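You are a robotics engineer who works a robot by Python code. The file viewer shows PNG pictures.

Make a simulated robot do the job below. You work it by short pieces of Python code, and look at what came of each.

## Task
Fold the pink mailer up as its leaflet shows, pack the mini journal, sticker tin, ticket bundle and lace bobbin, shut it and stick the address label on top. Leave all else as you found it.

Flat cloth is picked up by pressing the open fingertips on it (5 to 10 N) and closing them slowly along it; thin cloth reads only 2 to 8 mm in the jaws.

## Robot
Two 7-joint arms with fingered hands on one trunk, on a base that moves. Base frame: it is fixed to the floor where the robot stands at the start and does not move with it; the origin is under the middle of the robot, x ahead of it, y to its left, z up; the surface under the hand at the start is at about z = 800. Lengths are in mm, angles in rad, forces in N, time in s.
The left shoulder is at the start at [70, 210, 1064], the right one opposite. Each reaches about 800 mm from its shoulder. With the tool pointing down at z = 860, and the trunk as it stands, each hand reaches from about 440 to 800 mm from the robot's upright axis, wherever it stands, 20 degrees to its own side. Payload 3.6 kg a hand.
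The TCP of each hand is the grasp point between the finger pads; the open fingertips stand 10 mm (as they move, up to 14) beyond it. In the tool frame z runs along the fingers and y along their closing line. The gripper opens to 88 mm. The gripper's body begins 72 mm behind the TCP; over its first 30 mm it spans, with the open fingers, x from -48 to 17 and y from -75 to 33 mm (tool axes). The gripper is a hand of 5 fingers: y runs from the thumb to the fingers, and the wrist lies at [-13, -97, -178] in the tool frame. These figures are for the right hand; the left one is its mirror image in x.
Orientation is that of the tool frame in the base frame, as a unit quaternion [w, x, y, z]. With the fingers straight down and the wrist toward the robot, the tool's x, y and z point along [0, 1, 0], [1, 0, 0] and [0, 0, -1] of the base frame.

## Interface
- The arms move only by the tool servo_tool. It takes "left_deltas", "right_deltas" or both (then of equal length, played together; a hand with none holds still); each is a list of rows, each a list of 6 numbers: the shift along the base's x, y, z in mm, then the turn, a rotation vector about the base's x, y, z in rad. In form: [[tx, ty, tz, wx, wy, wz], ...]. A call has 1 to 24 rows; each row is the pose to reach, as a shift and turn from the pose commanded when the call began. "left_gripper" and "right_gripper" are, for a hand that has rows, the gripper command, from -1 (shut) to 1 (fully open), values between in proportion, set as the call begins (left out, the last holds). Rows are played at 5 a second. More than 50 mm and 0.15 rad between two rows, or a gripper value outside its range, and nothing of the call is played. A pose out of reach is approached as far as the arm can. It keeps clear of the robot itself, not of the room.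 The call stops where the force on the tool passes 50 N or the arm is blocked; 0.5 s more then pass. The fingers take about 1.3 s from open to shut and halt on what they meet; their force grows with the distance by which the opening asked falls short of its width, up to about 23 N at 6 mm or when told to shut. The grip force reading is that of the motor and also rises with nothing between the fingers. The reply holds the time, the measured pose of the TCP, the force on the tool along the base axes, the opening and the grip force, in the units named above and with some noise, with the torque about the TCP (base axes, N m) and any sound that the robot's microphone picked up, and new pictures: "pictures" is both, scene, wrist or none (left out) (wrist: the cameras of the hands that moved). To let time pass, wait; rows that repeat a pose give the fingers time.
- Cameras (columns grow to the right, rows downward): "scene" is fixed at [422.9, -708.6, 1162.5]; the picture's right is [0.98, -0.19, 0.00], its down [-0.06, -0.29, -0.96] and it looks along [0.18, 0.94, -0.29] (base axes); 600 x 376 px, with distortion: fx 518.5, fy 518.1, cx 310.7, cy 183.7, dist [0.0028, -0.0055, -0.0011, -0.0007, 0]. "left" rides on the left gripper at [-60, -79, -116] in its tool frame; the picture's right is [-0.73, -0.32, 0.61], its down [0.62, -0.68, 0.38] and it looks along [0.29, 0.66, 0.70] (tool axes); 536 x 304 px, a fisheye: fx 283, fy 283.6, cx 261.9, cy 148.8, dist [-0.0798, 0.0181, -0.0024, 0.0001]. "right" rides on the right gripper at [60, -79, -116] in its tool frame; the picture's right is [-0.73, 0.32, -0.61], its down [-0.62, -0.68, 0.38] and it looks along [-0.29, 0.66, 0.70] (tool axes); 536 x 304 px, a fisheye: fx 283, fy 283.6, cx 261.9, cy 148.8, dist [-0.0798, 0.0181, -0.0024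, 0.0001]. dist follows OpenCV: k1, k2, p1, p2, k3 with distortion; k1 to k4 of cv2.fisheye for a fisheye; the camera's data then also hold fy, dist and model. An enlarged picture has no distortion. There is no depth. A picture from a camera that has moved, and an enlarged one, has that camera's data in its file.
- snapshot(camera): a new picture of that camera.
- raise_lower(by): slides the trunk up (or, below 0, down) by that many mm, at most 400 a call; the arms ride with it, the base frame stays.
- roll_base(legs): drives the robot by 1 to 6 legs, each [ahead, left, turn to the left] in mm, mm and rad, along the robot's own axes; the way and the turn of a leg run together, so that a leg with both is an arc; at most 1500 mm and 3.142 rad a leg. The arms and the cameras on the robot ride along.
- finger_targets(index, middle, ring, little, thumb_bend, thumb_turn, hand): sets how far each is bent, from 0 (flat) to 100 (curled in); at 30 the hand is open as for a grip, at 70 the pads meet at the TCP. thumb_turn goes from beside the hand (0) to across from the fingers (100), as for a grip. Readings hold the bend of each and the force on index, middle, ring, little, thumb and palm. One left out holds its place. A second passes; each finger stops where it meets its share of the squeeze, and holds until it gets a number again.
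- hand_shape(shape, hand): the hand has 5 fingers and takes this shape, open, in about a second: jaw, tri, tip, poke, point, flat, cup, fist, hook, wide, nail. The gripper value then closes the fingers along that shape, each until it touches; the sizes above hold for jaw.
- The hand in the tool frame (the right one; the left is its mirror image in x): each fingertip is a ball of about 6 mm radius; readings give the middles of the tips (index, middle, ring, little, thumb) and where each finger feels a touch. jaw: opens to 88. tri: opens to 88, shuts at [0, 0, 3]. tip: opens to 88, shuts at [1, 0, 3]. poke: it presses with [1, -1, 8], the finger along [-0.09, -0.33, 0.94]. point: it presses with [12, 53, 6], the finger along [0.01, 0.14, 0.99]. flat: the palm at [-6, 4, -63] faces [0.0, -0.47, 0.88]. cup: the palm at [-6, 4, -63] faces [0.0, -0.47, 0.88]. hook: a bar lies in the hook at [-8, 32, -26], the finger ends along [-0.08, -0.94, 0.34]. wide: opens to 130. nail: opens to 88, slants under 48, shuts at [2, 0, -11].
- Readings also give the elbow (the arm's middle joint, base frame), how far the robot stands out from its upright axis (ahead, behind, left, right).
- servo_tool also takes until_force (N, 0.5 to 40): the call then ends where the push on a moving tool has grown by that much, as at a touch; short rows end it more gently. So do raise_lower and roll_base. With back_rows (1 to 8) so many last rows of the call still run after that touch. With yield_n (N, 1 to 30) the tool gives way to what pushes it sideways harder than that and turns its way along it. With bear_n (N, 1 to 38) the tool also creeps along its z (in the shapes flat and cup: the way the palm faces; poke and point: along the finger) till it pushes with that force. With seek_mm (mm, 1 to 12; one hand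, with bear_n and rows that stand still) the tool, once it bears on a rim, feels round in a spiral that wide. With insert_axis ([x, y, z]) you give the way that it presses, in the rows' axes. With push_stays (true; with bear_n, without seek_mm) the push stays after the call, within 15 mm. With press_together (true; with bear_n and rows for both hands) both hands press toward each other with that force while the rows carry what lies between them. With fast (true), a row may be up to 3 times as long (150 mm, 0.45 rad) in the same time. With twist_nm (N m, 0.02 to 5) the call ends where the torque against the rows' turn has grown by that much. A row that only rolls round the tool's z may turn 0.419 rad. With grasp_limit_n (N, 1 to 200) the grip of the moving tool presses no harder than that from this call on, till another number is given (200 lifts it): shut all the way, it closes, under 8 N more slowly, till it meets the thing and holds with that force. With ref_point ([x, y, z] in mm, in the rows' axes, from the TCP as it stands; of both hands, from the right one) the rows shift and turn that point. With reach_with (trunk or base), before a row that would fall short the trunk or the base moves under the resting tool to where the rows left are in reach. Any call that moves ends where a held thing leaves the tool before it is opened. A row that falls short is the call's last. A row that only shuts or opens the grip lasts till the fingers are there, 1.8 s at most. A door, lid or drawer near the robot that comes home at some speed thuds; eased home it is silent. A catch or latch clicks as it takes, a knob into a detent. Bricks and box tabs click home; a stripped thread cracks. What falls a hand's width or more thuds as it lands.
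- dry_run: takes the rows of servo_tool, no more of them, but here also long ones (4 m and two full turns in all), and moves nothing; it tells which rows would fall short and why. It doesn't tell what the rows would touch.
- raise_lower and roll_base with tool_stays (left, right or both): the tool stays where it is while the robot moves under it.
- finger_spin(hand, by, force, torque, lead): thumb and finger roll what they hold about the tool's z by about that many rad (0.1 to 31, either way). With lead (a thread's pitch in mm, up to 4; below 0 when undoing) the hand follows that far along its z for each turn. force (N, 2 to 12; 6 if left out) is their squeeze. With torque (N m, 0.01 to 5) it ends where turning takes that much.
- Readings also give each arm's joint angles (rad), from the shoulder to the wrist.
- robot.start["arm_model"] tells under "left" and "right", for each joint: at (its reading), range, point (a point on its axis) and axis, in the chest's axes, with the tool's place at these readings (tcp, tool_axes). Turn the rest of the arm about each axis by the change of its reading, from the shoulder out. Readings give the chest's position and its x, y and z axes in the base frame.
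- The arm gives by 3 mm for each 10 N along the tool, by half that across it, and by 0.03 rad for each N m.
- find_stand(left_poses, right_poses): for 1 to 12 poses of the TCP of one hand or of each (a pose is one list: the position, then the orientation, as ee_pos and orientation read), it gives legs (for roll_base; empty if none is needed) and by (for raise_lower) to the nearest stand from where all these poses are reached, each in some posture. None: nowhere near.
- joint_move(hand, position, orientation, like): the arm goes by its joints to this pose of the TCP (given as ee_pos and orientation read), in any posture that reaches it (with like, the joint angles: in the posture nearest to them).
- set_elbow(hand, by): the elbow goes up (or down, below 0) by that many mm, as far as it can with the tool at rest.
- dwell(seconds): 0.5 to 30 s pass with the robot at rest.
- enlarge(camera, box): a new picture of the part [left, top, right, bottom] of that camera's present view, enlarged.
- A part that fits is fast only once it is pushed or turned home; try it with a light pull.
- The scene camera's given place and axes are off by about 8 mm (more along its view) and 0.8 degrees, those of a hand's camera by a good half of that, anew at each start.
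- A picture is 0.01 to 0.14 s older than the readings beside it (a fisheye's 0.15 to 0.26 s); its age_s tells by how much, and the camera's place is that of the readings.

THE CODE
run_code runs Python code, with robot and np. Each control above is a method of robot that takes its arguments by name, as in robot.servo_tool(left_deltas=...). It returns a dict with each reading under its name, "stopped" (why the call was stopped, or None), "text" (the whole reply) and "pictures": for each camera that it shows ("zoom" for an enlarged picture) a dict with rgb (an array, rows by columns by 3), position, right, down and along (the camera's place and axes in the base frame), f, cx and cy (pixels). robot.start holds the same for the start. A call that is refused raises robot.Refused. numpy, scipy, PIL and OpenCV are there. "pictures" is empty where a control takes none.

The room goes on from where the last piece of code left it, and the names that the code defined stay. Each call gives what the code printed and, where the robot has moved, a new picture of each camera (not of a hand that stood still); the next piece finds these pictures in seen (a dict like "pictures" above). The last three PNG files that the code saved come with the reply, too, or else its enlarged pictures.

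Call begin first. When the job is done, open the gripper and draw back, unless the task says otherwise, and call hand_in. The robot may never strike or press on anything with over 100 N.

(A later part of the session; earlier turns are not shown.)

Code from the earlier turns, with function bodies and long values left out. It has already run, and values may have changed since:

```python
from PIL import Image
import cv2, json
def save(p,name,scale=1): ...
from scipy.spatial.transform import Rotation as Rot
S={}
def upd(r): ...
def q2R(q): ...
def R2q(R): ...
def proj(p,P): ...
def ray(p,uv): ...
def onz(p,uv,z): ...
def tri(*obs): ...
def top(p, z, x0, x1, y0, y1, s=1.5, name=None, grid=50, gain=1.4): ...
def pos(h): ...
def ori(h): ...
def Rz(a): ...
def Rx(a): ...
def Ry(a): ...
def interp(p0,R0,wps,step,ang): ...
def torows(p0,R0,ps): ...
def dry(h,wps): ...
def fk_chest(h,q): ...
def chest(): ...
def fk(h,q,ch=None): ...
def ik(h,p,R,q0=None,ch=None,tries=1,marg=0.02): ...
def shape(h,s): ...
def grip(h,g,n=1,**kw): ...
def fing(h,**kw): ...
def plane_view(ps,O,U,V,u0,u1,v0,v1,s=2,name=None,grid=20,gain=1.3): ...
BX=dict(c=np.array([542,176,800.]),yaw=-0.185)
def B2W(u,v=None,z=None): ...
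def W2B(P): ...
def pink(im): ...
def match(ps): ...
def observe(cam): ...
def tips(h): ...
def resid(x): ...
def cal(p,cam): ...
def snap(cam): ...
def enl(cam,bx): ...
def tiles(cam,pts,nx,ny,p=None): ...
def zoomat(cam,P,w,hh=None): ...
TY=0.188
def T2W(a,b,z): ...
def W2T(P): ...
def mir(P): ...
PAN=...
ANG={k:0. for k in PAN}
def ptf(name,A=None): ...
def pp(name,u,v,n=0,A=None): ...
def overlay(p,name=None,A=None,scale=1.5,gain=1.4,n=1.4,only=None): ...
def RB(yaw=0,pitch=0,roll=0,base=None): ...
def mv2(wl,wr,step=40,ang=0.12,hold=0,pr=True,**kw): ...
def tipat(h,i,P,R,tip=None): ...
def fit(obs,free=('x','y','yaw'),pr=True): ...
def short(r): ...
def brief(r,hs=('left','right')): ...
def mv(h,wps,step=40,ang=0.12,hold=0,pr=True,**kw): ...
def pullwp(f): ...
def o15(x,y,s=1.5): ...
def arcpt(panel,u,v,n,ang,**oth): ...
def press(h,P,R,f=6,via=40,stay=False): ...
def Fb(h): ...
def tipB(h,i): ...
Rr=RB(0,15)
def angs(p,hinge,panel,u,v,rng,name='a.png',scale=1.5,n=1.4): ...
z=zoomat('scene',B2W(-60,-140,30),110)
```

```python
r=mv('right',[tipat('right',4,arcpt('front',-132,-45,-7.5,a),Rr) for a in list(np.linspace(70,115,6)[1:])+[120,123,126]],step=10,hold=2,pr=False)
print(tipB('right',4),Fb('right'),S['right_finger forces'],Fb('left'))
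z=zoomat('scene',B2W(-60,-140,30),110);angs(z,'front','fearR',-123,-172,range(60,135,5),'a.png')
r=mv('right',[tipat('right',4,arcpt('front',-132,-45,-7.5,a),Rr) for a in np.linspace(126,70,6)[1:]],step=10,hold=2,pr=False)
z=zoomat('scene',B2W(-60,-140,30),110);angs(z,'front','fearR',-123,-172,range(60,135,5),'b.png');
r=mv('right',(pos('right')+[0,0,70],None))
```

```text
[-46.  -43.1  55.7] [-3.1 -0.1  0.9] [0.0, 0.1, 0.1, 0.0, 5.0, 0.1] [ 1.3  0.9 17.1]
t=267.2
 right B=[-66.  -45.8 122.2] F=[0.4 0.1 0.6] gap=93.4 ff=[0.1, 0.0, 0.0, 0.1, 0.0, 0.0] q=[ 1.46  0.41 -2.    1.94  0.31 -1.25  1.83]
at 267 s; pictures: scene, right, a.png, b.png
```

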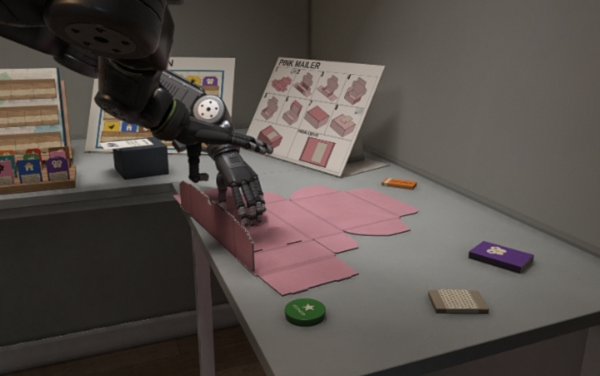

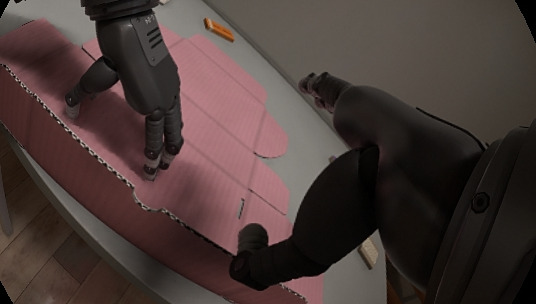

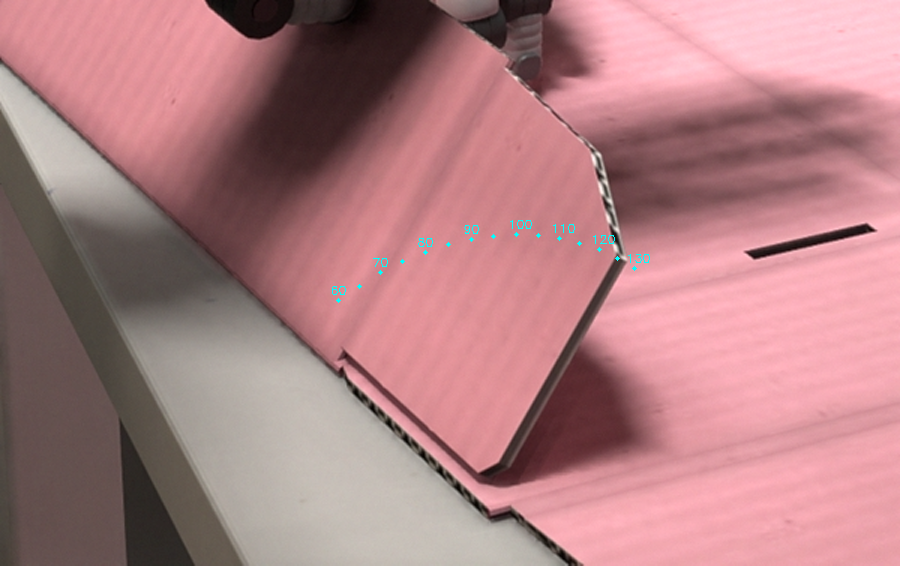

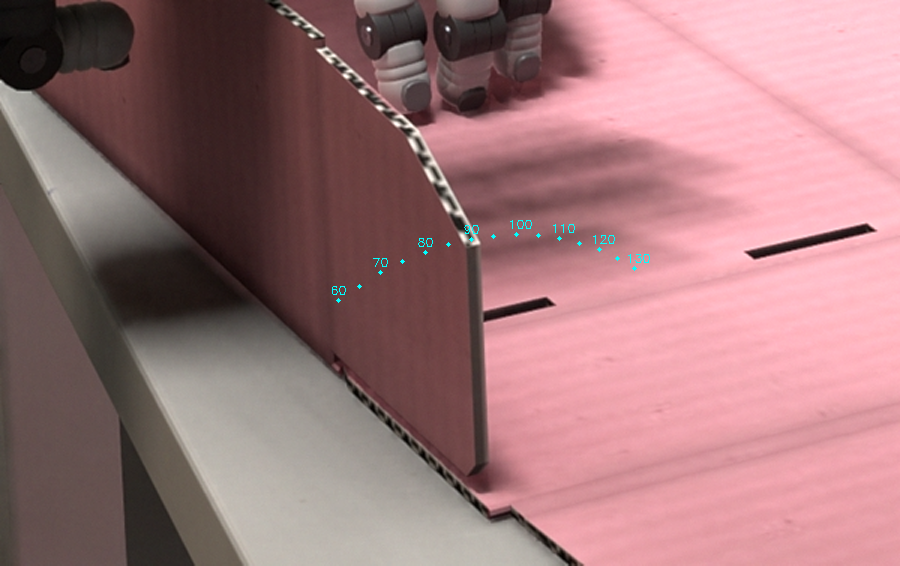

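```python
ANG['front']=90.5
r=mv('left',(pos('left')+[0,0,130],None),pr=False)
r=mv('right',(T2W(60,-100,200),RB(30,0)),pr=False)
r=upd(robot.roll_base(legs=[[140,30,0]],tool_stays='both')); brief(r); print(W2T(np.r_[S['robot x, y, heading'][:2],0]),S['robot x, y, heading'],S['chest position'],S['left_elbow'])
Rr=RB(80,0)
for dz in(0,-50,-100):
    ch=(np.array(S['chest position'])+[0,0,dz],np.array(S['chest axes']).T)
    print(dz,ik('right',*tipat('right',4,B2W(220,-170,7),Rr),ch=ch),ik('left',B2W(-8,55,11),RB(-85,0.5),ch=ch))
```

```text
t=277.1
 left B=[ -9.8  55.2 134.3] F=[-0.4 -0.2  0.4] gap=80.6 ff=[0.0, 0.1, 0.0, 0.0, 0.0, 0.0] q=[ 1.42  0.87 -1.79  2.08  1.38 -0.68 -0.11]
 right B=[ -71.2 -257.3  195.4] F=[ 0.7 -0.8 -0.1] gap=93.4 ff=[0.1, 0.0, 0.1, 0.0, 0.1, 0.0] q=[ 1.98  1.49 -2.21  2.34  1.28 -0.75  0.26]
[-345.92404294  150.19779132 -800.        ] [58.1, 82.9, 0.189] [62.1, 80.2, 1228.8] [261.0, 552.6, 1188.2]
0 (np.float64(50.3), array([ 1.2 ,  0.04, -1.95,  0.19,  2.61, -0.95, -1.74])) (np.float64(0.0), array([ 0.82,  0.77, -1.41,  1.81,  1.21, -0.72, -0.39]))
-50 (np.float64(37.0), array([ 1.29,  0.04, -2.11,  0.19,  2.76, -1.05, -1.7 ])) (np.float64(0.0), array([ 0.93,  0.82, -1.42,  1.93,  1.24, -0.79, -0.3 ]))
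-100 (np.float64(26.7), array([ 1.37,  0.04, -2.15,  0.19,  2.79, -1.15, -1.65])) (np.float64(0.0), array([ 1.02,  0.86, -1.39,  2.03,  1.29, -0.87, -0.24]))
at 277 s; pictures: scene, right, left
```

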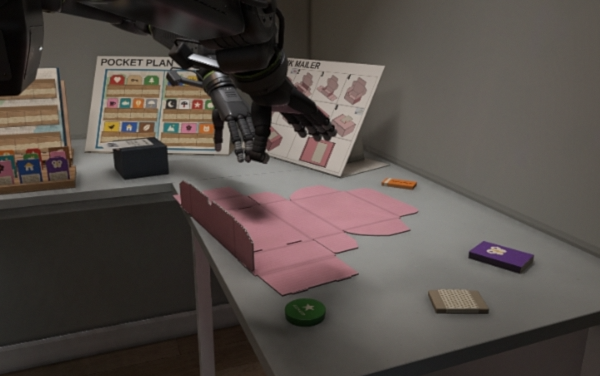

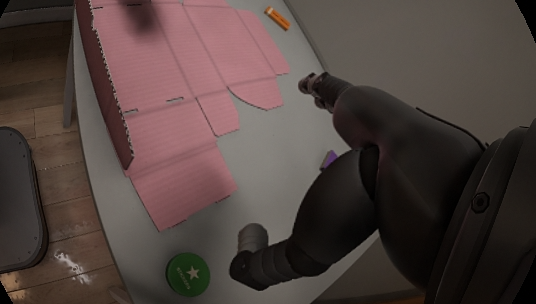

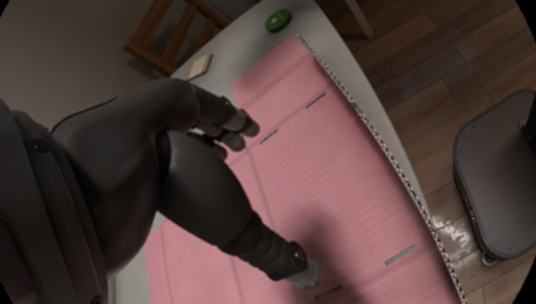

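```python
r=upd(robot.raise_lower(by=-80,tool_stays='both'))
Rr=RB(55,0)
print(S['chest position'],ik('right',*tipat('right',4,B2W(156,-143,7),Rr)))
press('left',B2W(0,45,11),RB(-80,0.5),14,via=110)
print(S['left_elbow'])
r=mv('right',[tipat('right',4,B2W(156,-143,110),Rr),tipat('right',4,B2W(156,-143,16),Rr)],hold=1)
r=mv('right',(pos('right')+[0,0,-16],None),step=3,until_force=2); print(tipB('right',4),S.get('right_touch'))
z=zoomat('scene',B2W(165,-135,10),100);overlay(z,'a.png');
```

```text
[61.7, 80.6, 1151.9] (np.float64(0.0), array([ 1.3 ,  0.41, -1.7 ,  1.  ,  1.93, -0.7 , -0.75]))
t=284.8
 left B=[-0.8 43.2 10.6] F=[-1.8  3.2 13.8] gap=82.8 ff=[0.0, 11.3, 0.0, 0.0, 1.6, 0.1] q=[ 1.3   0.81 -1.81  1.98  1.2  -0.59  0.02]
[269.5, 542.8, 1084.4]
t=288.6
 right B=[ 173.7 -119.9    7.5] F=[ 0.5  0.5 -0.2] gap=93.4 ff=[0.0, 0.0, 0.1, 0.0, 0.0, 0.0] q=[ 1.38  0.42 -1.81  1.04  2.03 -0.66 -0.74]
t=290.4
 right B=[ 173.9 -121.1   -4.6] F=[-1.  -0.1  1.9] gap=93.4 ff=[0.0, 0.0, 0.0, 0.1, 1.9, 0.0] q=[ 1.35  0.41 -1.8   1.02  2.02 -0.66 -0.76]
  stopped in row 6 (right hand): the force on the tool changed by as much as was asked; the commanded pose now lies on the row's line, as far along as the tool got
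[ 156.5 -142.1    7.7] [None, None, None, None, [-2.7, -23.0, -4.2]]
at 291 s; pictures: scene, right, left, a.png
```

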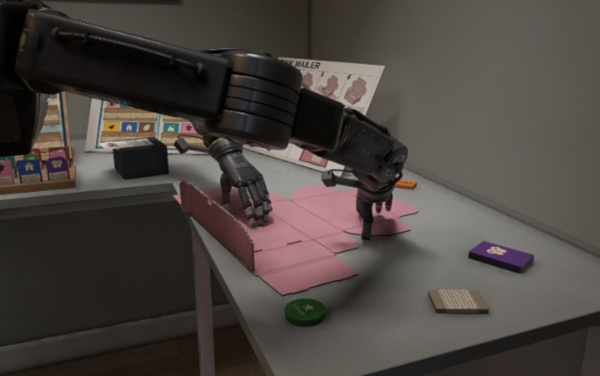

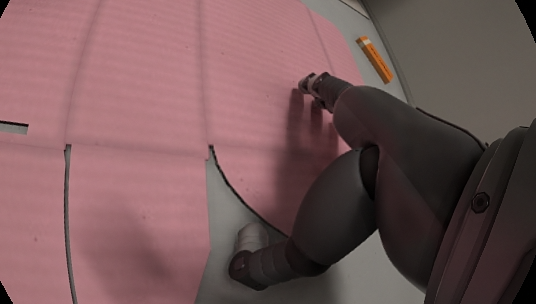

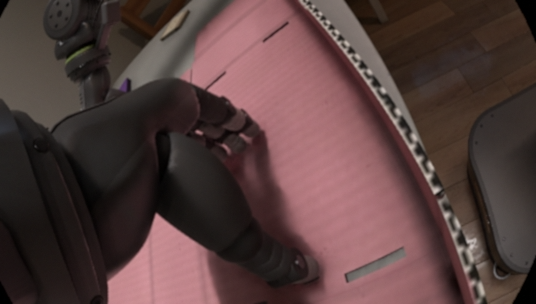

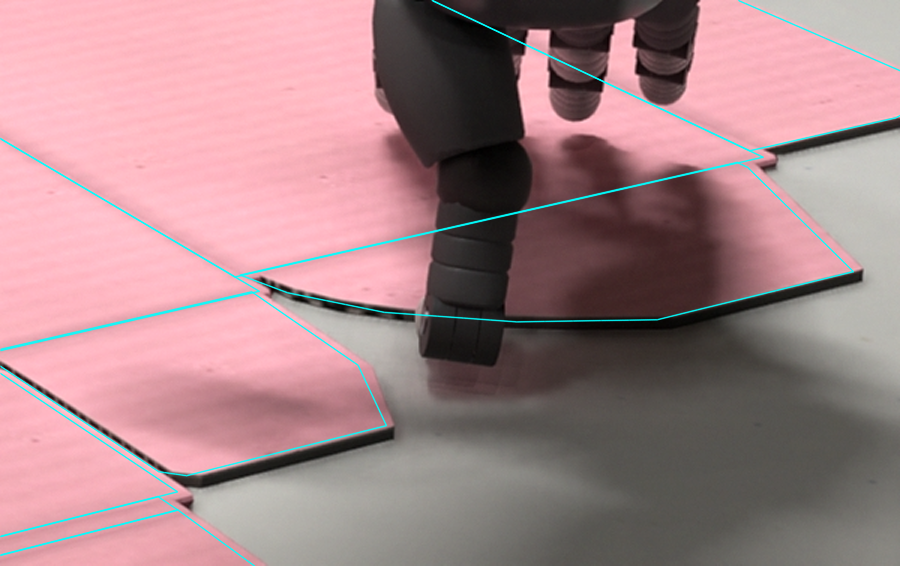

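```python
d=Rr@np.array([0,1,0]); p0=pos('right')
for s_ in (6,10,14,18):
    pt=p0+d*s_; pt[2]=pos('right')[2]
    r=mv('right',(pt,Rr),step=2,hold=2,bear_n=2,pr=False); print(s_,tipB('right',4),Fb('right'),S['right_finger forces'],S.get('right_touch'),S['right_fingertips'][4])
    if np.hypot(*Fb('right')[:2])>7: break
z=zoomat('scene',B2W(165,-135,10),100);overlay(z,'a.png');
```

```text
6 [ 159.6 -136.9    8.1] [-0.8 -0.7  1.1] [0.0, 0.0, 0.0, 0.0, 1.5, 0.0] [None, None, None, None, [-1.3, -23.7, -4.8]] [2.1, -27.2, -12.2]
10 [ 163.  -135.2    8.4] [-0.6 -1.5  1.4] [0.1, 0.0, 0.0, 0.0, 1.9, 0.0] [None, None, None, None, [-1.9, -22.3, -3.9]] [2.1, -27.2, -12.2]
14 [ 166.  -133.2    6. ] [-0.2 -0.2  1.6] [0.0, 0.0, 0.0, 0.0, 2.3, 0.0] [None, None, None, None, [-0.8, -23.9, -5.9]] [-0.2, -28.8, -11.7]
18 [ 168.4 -131.     7.1] [-0.2 -1.   1.8] [0.0, 0.0, 0.1, 0.0, 2.1, 0.0] [None, None, None, None, [-1.0, -22.4, -5.9]] [-0.2, -28.8, -11.7]
at 298 s; pictures: scene, right, a.png
```

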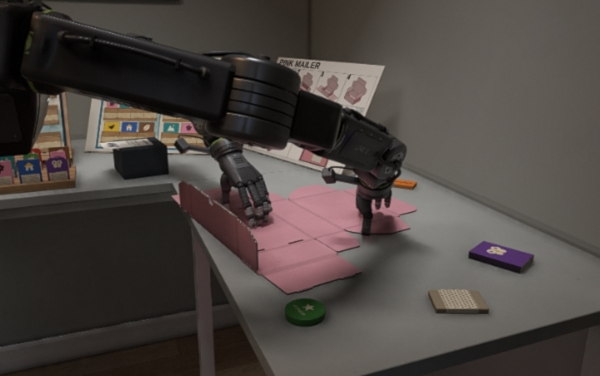

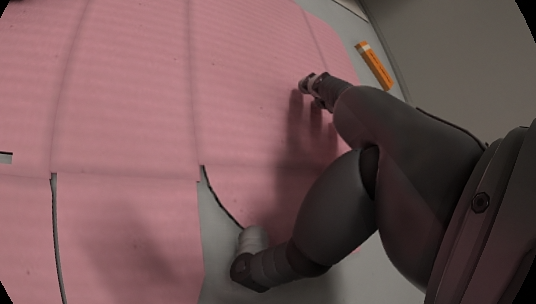

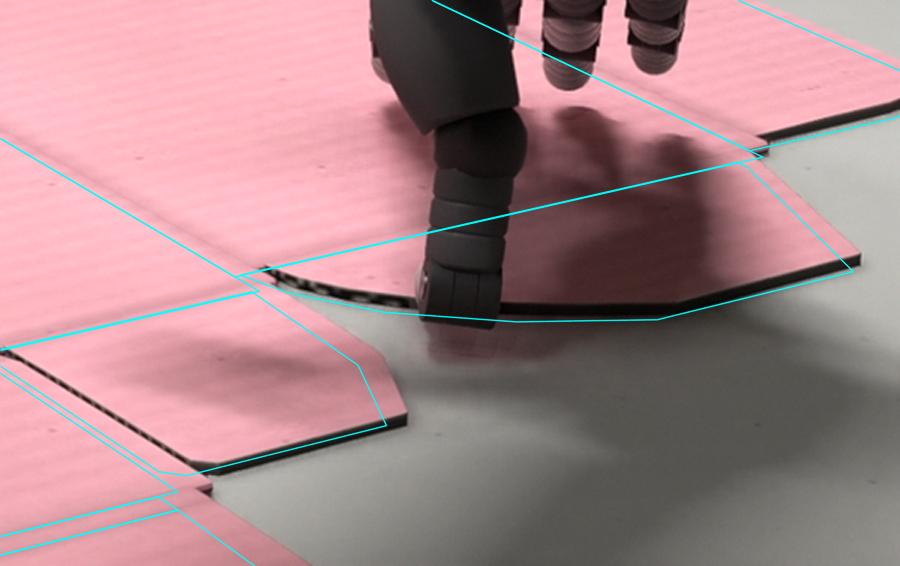

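```python
p0=pos('right')
r=mv('right',(p0+d*3+[0,0,12],Rr),step=2,hold=2,pr=False); print(tipB('right',4),Fb('right'),S['right_finger forces'],S.get('right_touch') if 'right_touch' in r else None)
z=zoomat('scene',B2W(165,-135,10),100);overlay(z,'a.png');
z2=zoomat('right',tips('right')[4],80)
```

```text
[ 168.1 -123.5   19.6] [ 0.3 -0.6  0.2] [0.1, 0.0, 0.1, 0.1, 0.0, 0.0] None
at 303 s; pictures: scene, right, a.png
```

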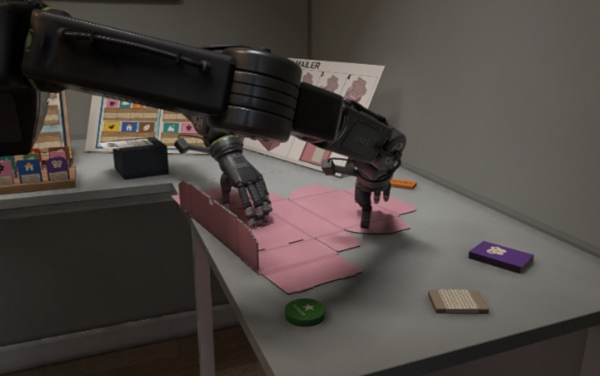

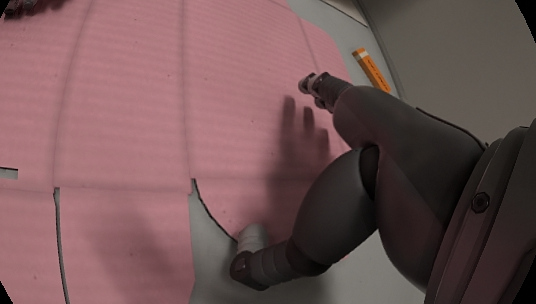

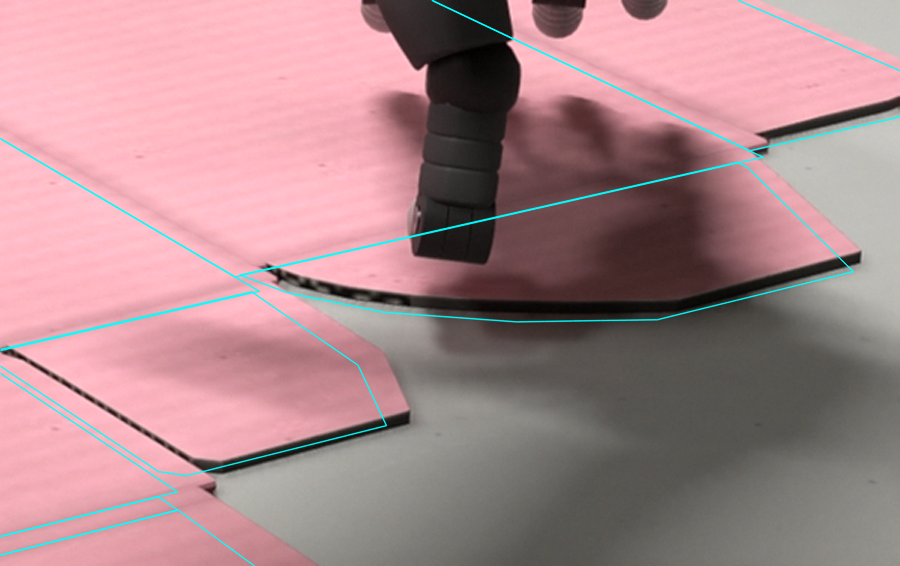

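```python
r=mv('right',[(pos('right')+[0,0,60],None),(B2W(120,-220,120),None)],pr=False)
r=mv('left',(pos('left')+[0,0,110],None),pr=False)
z=zoomat('scene',B2W(80,-20,30),320); overlay(z,'a.png')
for roll in(0,20,40,-20,-40):
  for pit in (0,-15,-25):
    R=RB(0,pit,roll); print(roll,pit,np.round(Rz(BX['yaw']).T@R[:,2],2),ik('left',B2W(-71,10,52),R),ik('left',B2W(-60,10,140),R)[0])
```

```text
0 0 [ 0.  0. -1.] (np.float64(0.0), array([ 1.86,  0.07, -2.26,  2.29,  0.89, -1.39,  2.55])) 0.0
0 -15 [-0.26  0.   -0.97] (np.float64(0.0), array([ 1.64,  0.33, -2.  ,  2.2 ,  1.03, -1.39,  2.14])) 0.0
0 -25 [-0.42  0.   -0.91] (np.float64(0.0), array([ 1.53,  0.41, -1.86,  2.11,  1.17, -1.39,  1.93])) 0.0
20 0 [-0.    0.34 -0.94] (np.float64(0.0), array([ 1.96, -0.2 , -2.28,  2.09,  1.29, -1.39,  2.33])) 0.0
20 -15 [-0.24  0.34 -0.91] (np.float64(0.0), array([ 1.83,  0.02, -2.15,  2.01,  1.37, -1.39,  2.  ])) 0.0
20 -25 [-0.4   0.34 -0.85] (np.float64(0.0), array([ 1.76,  0.11, -2.08,  1.93,  1.46, -1.39,  1.79])) 0.0
40 0 [-0.    0.64 -0.77] (np.float64(17.5), array([ 2.01, -0.38, -2.35,  1.9 ,  1.57, -1.39,  2.03])) 2.3
40 -15 [-0.2   0.64 -0.74] (np.float64(0.0), array([ 1.95, -0.32, -2.32,  1.8 ,  1.68, -1.39,  1.76])) 0.0
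40 -25 [-0.32  0.64 -0.69] (np.float64(0.0), array([ 1.9 , -0.23, -2.28,  1.74,  1.74, -1.39,  1.57])) 0.0
-20 0 [ 0.   -0.34 -0.94] (np.float64(0.0), array([ 1.66,  0.38, -2.24,  2.42,  0.42, -1.39,  2.63])) 3.7
-20 -15 [-0.24 -0.34 -0.91] (np.float64(0.0), array([ 1.23,  0.64, -1.69,  2.34,  0.67, -1.39,  2.09])) 0.0
-20 -25 [-0.4  -0.34 -0.85] (np.float64(0.0), array([ 1.21,  0.66, -1.61,  2.26,  0.9 , -1.33,  1.98])) 0.0
-40 0 [ 0.   -0.64 -0.77] (np.float64(0.0), array([ 0.37,  0.75, -1.13,  2.45,  0.  , -1.19,  1.81])) 23.4
-40 -15 [-0.2  -0.64 -0.74] (np.float64(0.0), array([ 0.85,  0.84, -1.46,  2.4 ,  0.38, -1.13,  2.11])) 1.8
-40 -25 [-0.32 -0.64 -0.69] (np.float64(0.0), array([ 0.93,  0.84, -1.45,  2.34,  0.65, -1.07,  2.08])) 0.0
at 308 s; pictures: scene, right, left, a.png
```

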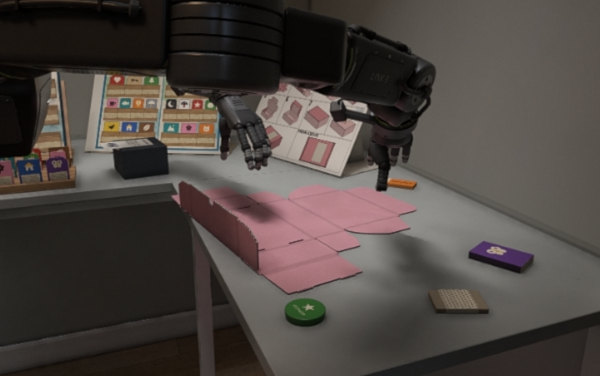

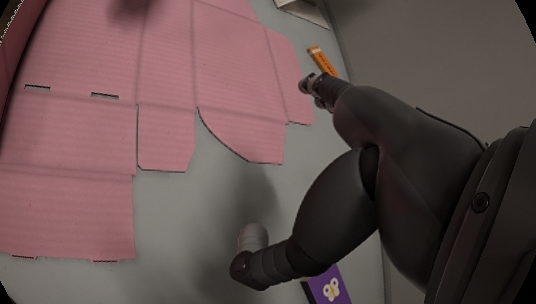

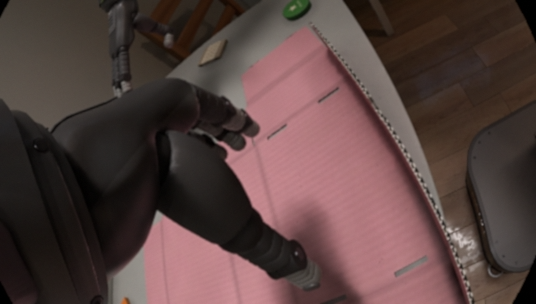

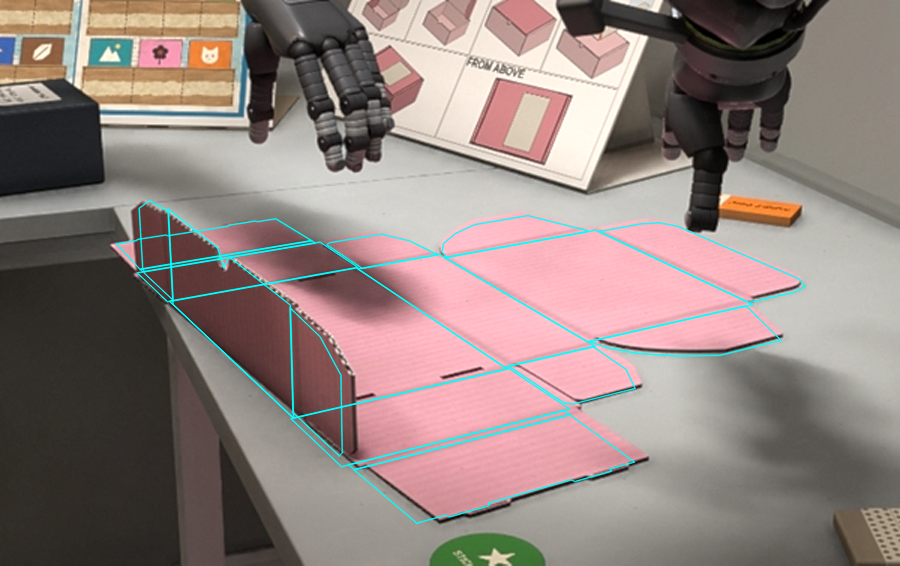

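```python
fit([(z,'base',37.5,-101.7,1.4,o15(461.5,373)),(z,'wingR',251,-157,1.4,o15(782,335)),(z,'innerR',66,-250.5,1.4,o15(648,457)),(z,'innerR',-66,-250.5,1.4,o15(440,519)),(z,'innerL',-66,250.5,1.4,o15(110,244)),(z,'bearR',123,-172,1.4,o15(641,384)),(z,'fearR',-123,-172,1.4,o15(357,376))],free=('x','y','yaw','front'))
r=mv('right',(B2W(40,-260,140),None),pr=False)
r=upd(robot.roll_base(legs=[[-65,-20,0]],tool_stays='both')); print(W2T(np.r_[S['robot x, y, heading'][:2],0]),S['chest position'])
r=upd(robot.raise_lower(by=30))
Rl=RB(0,-15,-10)
r=mv('left',[(B2W(-50,20,150),RB(-40,-10)),(B2W(-71,20,110),Rl)],g=0.2); print(S['left_elbow'])
```

```text
box T [ 90.5 165.1   0. ] yaw-TY 10.9 deg {'front': np.float64(90.3)} res [0.3 0.5 0.5 1.1 1.2 0.9 1.2]
[-409.58764147  123.22083409 -800.        ] [3.3, 48.7, 1157.8]
t=316.6
 left B=[-69.6  19.  110.4] F=[ 0.2 -0.5  0.3] gap=52.2 ff=[0.0, 0.0, 0.0, 0.0, 0.0, 0.0] q=[ 1.64  0.56 -1.95  2.14  1.   -1.22  2.  ]
[266.5, 458.2, 1199.1]
at 317 s; pictures: scene, right, left
```

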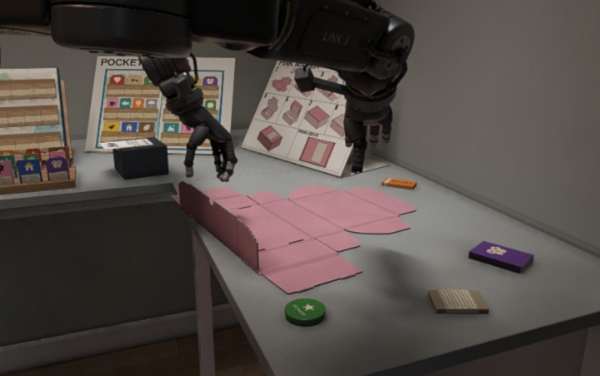

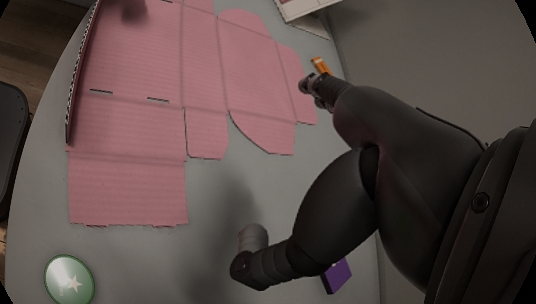

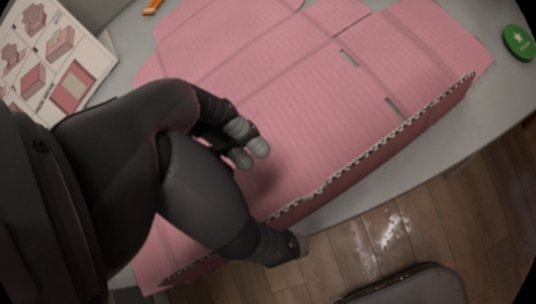

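```python
Rl=RB(0,-8,-8)
r=mv('left',(B2W(-71,20,54),Rl),step=15,pr=False)
r=grip('left',-1,1,grasp_limit_n=10); r=grip('left',-1,3); brief(r,('left',)); print(S['left_fingertips'],S.get('left_touch'))
c0,y0=BX['c'].copy(),BX['yaw']; rel=W2B(pos('left')); Rrel=Rz(y0).T@ori('left')
c1=T2W(75,160,0); y1=TY-np.radians(6)
wps=[]
for f in np.linspace(0,1,5)[1:]:
    c=c0+(c1-c0)*f;y=y0+(y1-y0)*f; wps.append((c+Rz(y)@(rel+[0,0,3]),Rz(y)@Rrel))
r=mv('left',wps,step=6,ang=0.025)
BX['c'],BX['yaw']=c1,y1
z=zoomat('scene',B2W(80,-20,30),320); overlay(z,'a.png');
```

```text
t=321.5
 left B=[-72.7  19.4  52.2] F=[0.2 0.1 0.2] gap=0.5 ff=[3.8, 3.3, 1.7, 0.2, 9.2, 0.1] q=[ 1.54  0.48 -2.06  2.12  0.71 -1.27  2.14]
[[-4.6, 3.6, 2.8], [8.4, 3.9, 3.1], [23.2, 3.0, -0.2], [34.6, 0.3, -9.3], [-0.6, -7.2, 1.9]] [[-3.9, 0.2, 3.4], [9.0, 0.0, 4.2], [23.5, -0.9, 1.4], None, [0.0, -3.1, 0.8]]
t=324.5
 left B=[-78.8  38.6  56.7] F=[ 0.1  0.8 -1. ] gap=0.5 ff=[6.9, 1.3, 0.0, 0.0, 8.3, 0.1] q=[ 1.6   0.6  -2.13  2.18  0.66 -1.06  1.88]
at 325 s; pictures: scene, left, a.png
```

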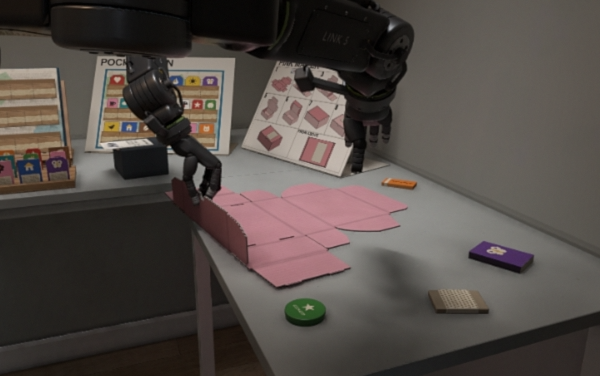

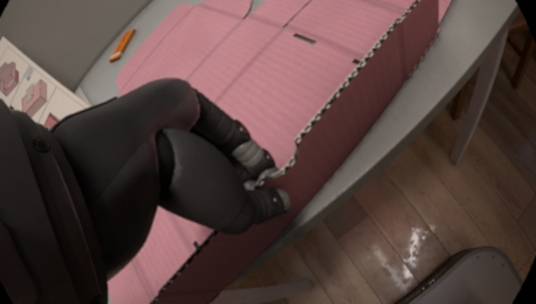

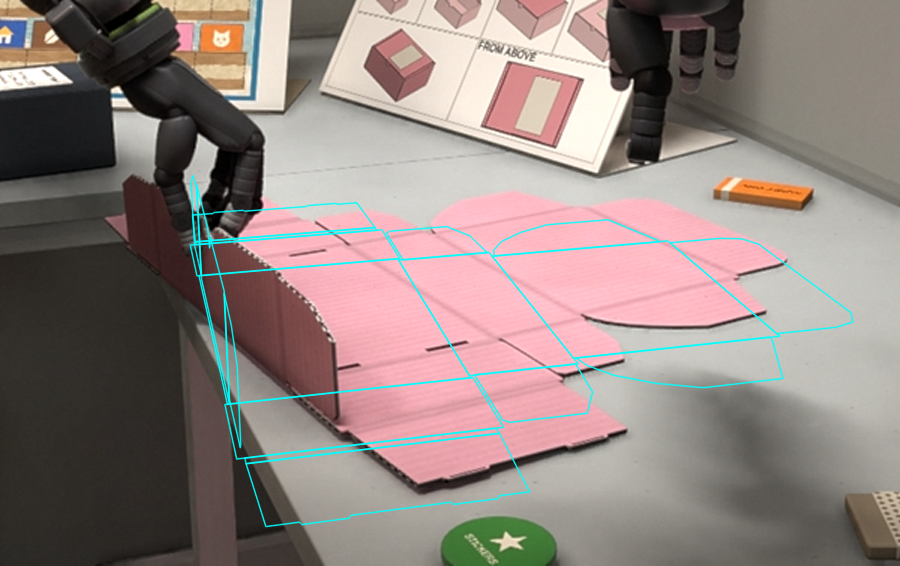

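```python
BX['yaw']=TY+0.17
fit([(z,'base',37.5,-101.7,1.4,o15(446,346)),(z,'wingR',251,-157,1.4,o15(766,311)),(z,'innerR',66,-250.5,1.4,o15(626,429)),(z,'innerR',-66,-250.5,1.4,o15(417,484)),(z,'innerL',-66,250.5,1.4,o15(106,216)),(z,'bearR',123,-172,1.4,o15(623,359)),(z,'fearR',-123,-172,1.4,o15(335,337)),(z,'base',37.5,101.7,1.4,o15(307,253))],free=('x','y','z','yaw','front'))
dz=BX['c'][2]-800; BX['c'][2]=800
r=mv('left',(pos('left')+[0,0,-4],None))
shape('right','poke'); Rr=RB(15,12)
r=mv('right',[tipat('right',0,B2W(90,-190,110),Rr),tipat('right',0,B2W(90,-190,16),Rr)],hold=1)
r=mv('right',(pos('right')+[0,0,-16],None),step=3,until_force=2); print(tipB('right',0))
z=zoomat('scene',B2W(80,-20,30),320); overlay(z,'a.png');
```

```text
box T [ 79.  181.1   3.5] yaw-TY 10.3 deg {'front': np.float64(90.7)} res [0.6 2.  1.5 2.7 2.6 2.3 3.2 1.5]
t=325.2
 left B=[-71.7  20.5  52.8] F=[-0.6 -0.5 -0.9] gap=0.4 ff=[7.0, 1.2, 0.1, 0.1, 8.2, 0.0] q=[ 1.58  0.6  -2.13  2.18  0.65 -1.06  1.89]
t=329.2
 right B=[  87.3 -191.3   17.5] F=[ 0.7  0.3 -0.3] gap=0.0 ff=[0.1, 0.0, 0.1, 0.1, 0.1, 0.0] q=[ 1.24  0.68 -1.77  1.52  0.5  -0.5   1.08]
t=331.0
 right B=[  87.3 -191.     8.2] F=[-0.7  0.2  0. ] gap=0.0 ff=[0.0, 0.1, 0.0, 0.0, 0.1, 0.0] q=[ 1.21  0.67 -1.76  1.49  0.48 -0.49  1.08]
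  stopped in row 6 (right hand): the force on the tool changed by as much as was asked; the commanded pose now lies on the row's line, as far along as the tool got
[  86.2 -188.9    5.8]
at 331 s; pictures: scene, right, left, a.png
```

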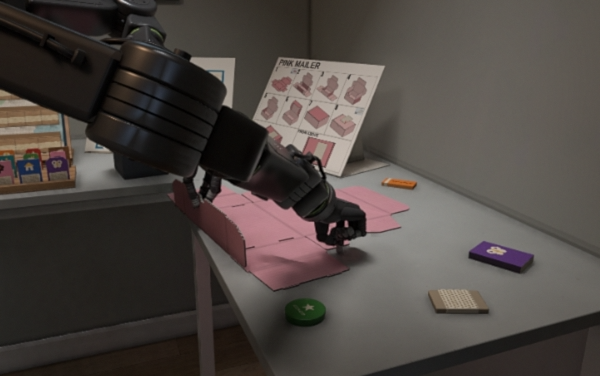

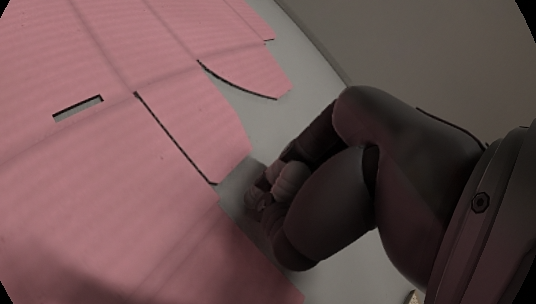

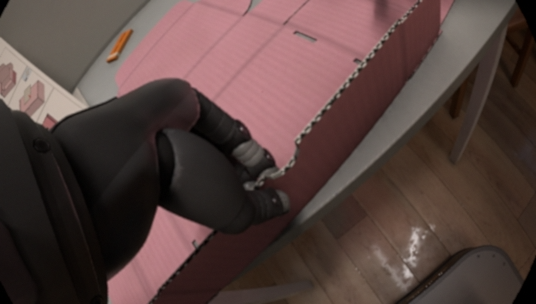

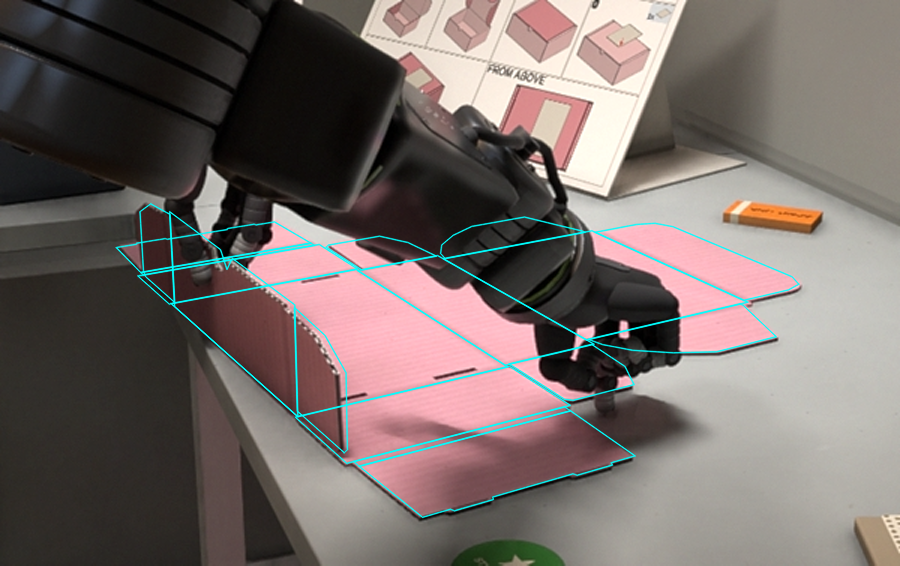

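```python
piv=B2W(-71,20,0); c0,y0=BX['c'].copy(),BX['yaw']; wps=[]
for a in np.radians([0,-3.5,-7,-10.5,-14]):
    c=piv+Rz(a)@(c0-piv); y=y0+a; wps.append(tipat('right',0,c+Rz(y)@[74,-190,5.8],Rr))
r=mv('right',wps,step=6,bear_n=2); BX['c'],BX['yaw']=c,y
r=mv('right',[(pos('right')+Rz(TY)@[6,0,30],None),(B2W(100,-270,130),RB(40,0))],pr=False); brief(r)
shape('right','nail'); grip('right',-0.1,2)
for i in range(4): fing('right',index=0,middle=0,ring=0,little=0)
print(S['right_fingertips'])
z=zoomat('scene',B2W(80,-20,30),320); overlay(z,'a.png');
```

```text
t=334.6
 right B=[  20.6 -221.5    8.6] F=[ 1.2 -0.6  1.6] gap=0.0 ff=[1.8, 0.0, 0.1, 0.0, 0.0, 0.0] q=[ 1.12  0.89 -1.7   1.76  0.33 -0.54  1.13]
t=336.3
 left B=[-71.   17.9  52.1] F=[-1.1  0.3  1.1] gap=0.0 ff=[3.8, 1.3, 3.0, 0.0, 8.8, 0.0] q=[ 1.56  0.59 -2.14  2.15  0.62 -1.04  1.89]
 right B=[  99.2 -271.3  129.8] F=[ 0.1 -0.   0.1] gap=0.0 ff=[0.1, 0.0, 0.0, 0.1, 0.0, 0.0] q=[ 1.65  1.01 -1.96  1.68  1.54 -0.6   0.05]
[[9.8, 80.0, -20.0], [-8.7, 89.4, -15.9], [-27.4, 82.8, -20.1], [-45.2, 64.0, -29.7], [1.1, -26.1, -10.6]]
at 345 s; pictures: scene, right, a.png
```

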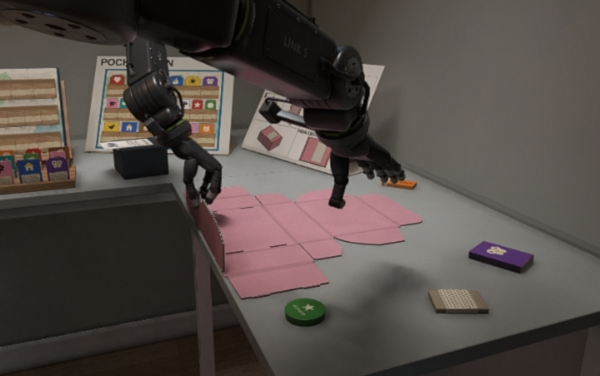

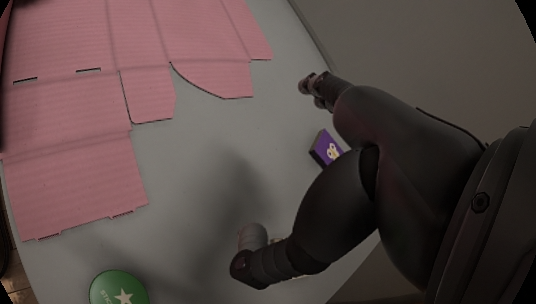

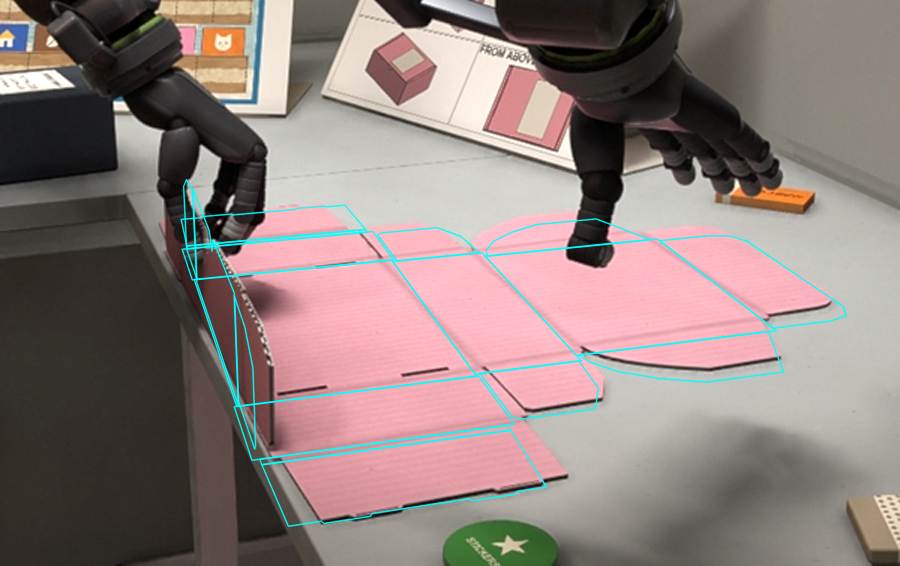

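```python
ANG['pitch']=0.;ANG['roll']=0.;ANG['lift']=0.
def ptf(name,A=None):
    A=ANG if A is None else A
    par,hp,ax,_=PAN[name]
    if par is None: return Ry(np.radians(A['pitch']))@Rx(np.radians(A['roll'])),np.array([0,0,A['lift']])
    R,t=ptf(par,A); Ri=Rot.from_rotvec(np.array(ax)*np.radians(A[name])).as_matrix(); p=np.array([hp[0],hp[1],1.4])
    return R@Ri, R@(p-Ri@p)+t
fit([(z,'base',37.5,-101.7,1.4,o15(425,372)),(z,'base',-37.5,-101.7,1.4,o15(302,390)),(z,'wingR',251,-157,1.4,o15(780,355)),(z,'innerR',66,-250.5,1.4,o15(567,474)),(z,'innerR',-66,-250.5,1.4,o15(320,517)),(z,'bearR',123,-172,1.4,o15(602,398)),(z,'fearR',-123,-172,1.4,o15(273,365)),(z,'base',37.5,101.7,1.4,o15(335,265))],free=('x','y','yaw','front'))
p0=pos('left'); R0=ori('left')
ax=Rz(BX['yaw'])@[0,1,0]
r=mv('left',(p0+Rz(BX['yaw'])@[18,0,85],Rot.from_rotvec(ax*np.radians(12)).as_matrix()@R0),step=8,hold=2)
z=zoomat('scene',B2W(100,-20,50),320); overlay(z,'a.png');
```

```text
box T [ 74.6 168.7   0. ] yaw-TY 0.1 deg {'front': np.float64(91.1)} res [0.4 0.3 0.8 0.5 1.2 0.9 0.4 0.4]
t=348.1
 left B=[-51.   19.5 136.4] F=[ 0.4 -0.2 -1.2] gap=0.0 ff=[3.5, 2.0, 2.2, 0.1, 7.4, 0.0] q=[ 1.81  0.62 -2.05  2.08  1.27 -0.99  1.52]
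at 348 s; pictures: scene, left, a.png
```

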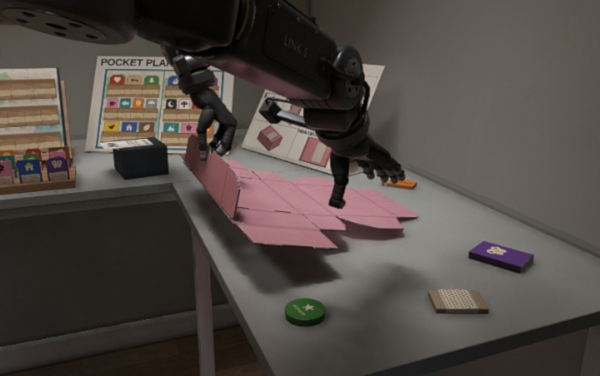

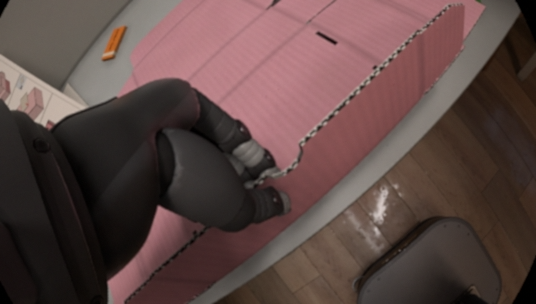

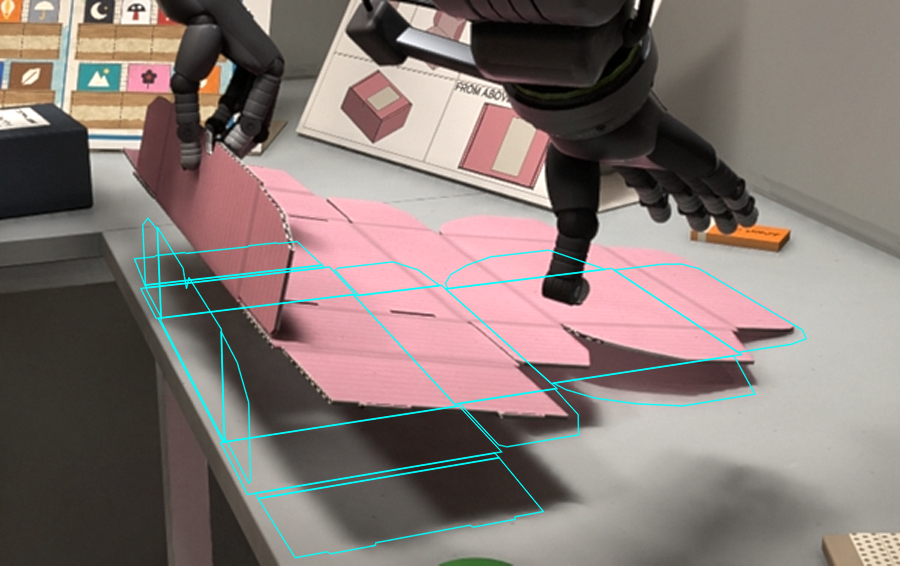

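```python
BXflat=dict(c=BX['c'].copy(),yaw=BX['yaw'])
ANG['pitch']=12;ANG['lift']=68
fit([(z,'base',37.5,-101.7,1.4,o15(412,313)),(z,'wingR',251,-157,1.4,o15(753,360)),(z,'innerR',66,-250.5,1.4,o15(567,413)),(z,'innerR',-66,-250.5,1.4,o15(335,401)),(z,'bearR',123,-172,1.4,o15(589,364)),(z,'fearR',-123,-172,1.4,o15(293,250)),(z,'base',37.5,101.7,1.4,o15(312,217)),(z,'innerL',-66,250.5,1.4,o15(124,149)),(z,'lid',139.5,96.8,1.4,o15(440,232)),(z,'lid',278,-96.8,1.4,o15(737,330))],free=('x','y','yaw','pitch','roll','lift','back','lid','sideR','sideL'))
print(pp('wingR',163,-133),pp('tuck',342,0),pp('bearR',135,-146))
e=pp('wingR',163,-133); Rr=RB(55,8)
r=mv('right',[tipat('right',4,B2W(e+[-2,-22,70]),Rr),tipat('right',4,B2W(e+[-4,-17,-11]),Rr)],step=20,hold=1); print(tipB('right',4))
z=zoomat('scene',B2W(e),130); overlay(z,'a.png'); overlay(zoomat('right',B2W(e),160),'b.png');
```

```text
box T [ 82.2 174.4   0. ] yaw-TY 2.8 deg {'pitch': np.float64(12.9), 'roll': np.float64(1.3), 'lift': np.float64(68.7), 'back': np.float64(0.5), 'lid': np.float64(1.6), 'sideR': np.float64(0.2), 'sideL': np.float64(-0.3)} res [0.7 0.7 0.6 2.2 0.9 1.6 1.8 0.8 0.2 1.1]
[ 158.8653818  -133.03189888   32.31549791] [ 3.35407400e+02 -2.17302522e-01  1.93130915e+00] [ 131.31444856 -146.00775062   37.36424028]
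t=352.5
 right B=[ 172.2 -126.    12.2] F=[-0.1 -0.1  0.3] gap=93.0 ff=[0.0, 0.0, 0.0, 0.0, 0.0, 0.0] q=[ 1.16  0.25 -1.47  0.62  2.03 -0.68 -1.04]
[ 155.5 -147.6   19.1]
at 352 s; pictures: scene, right, a.png, b.png
```

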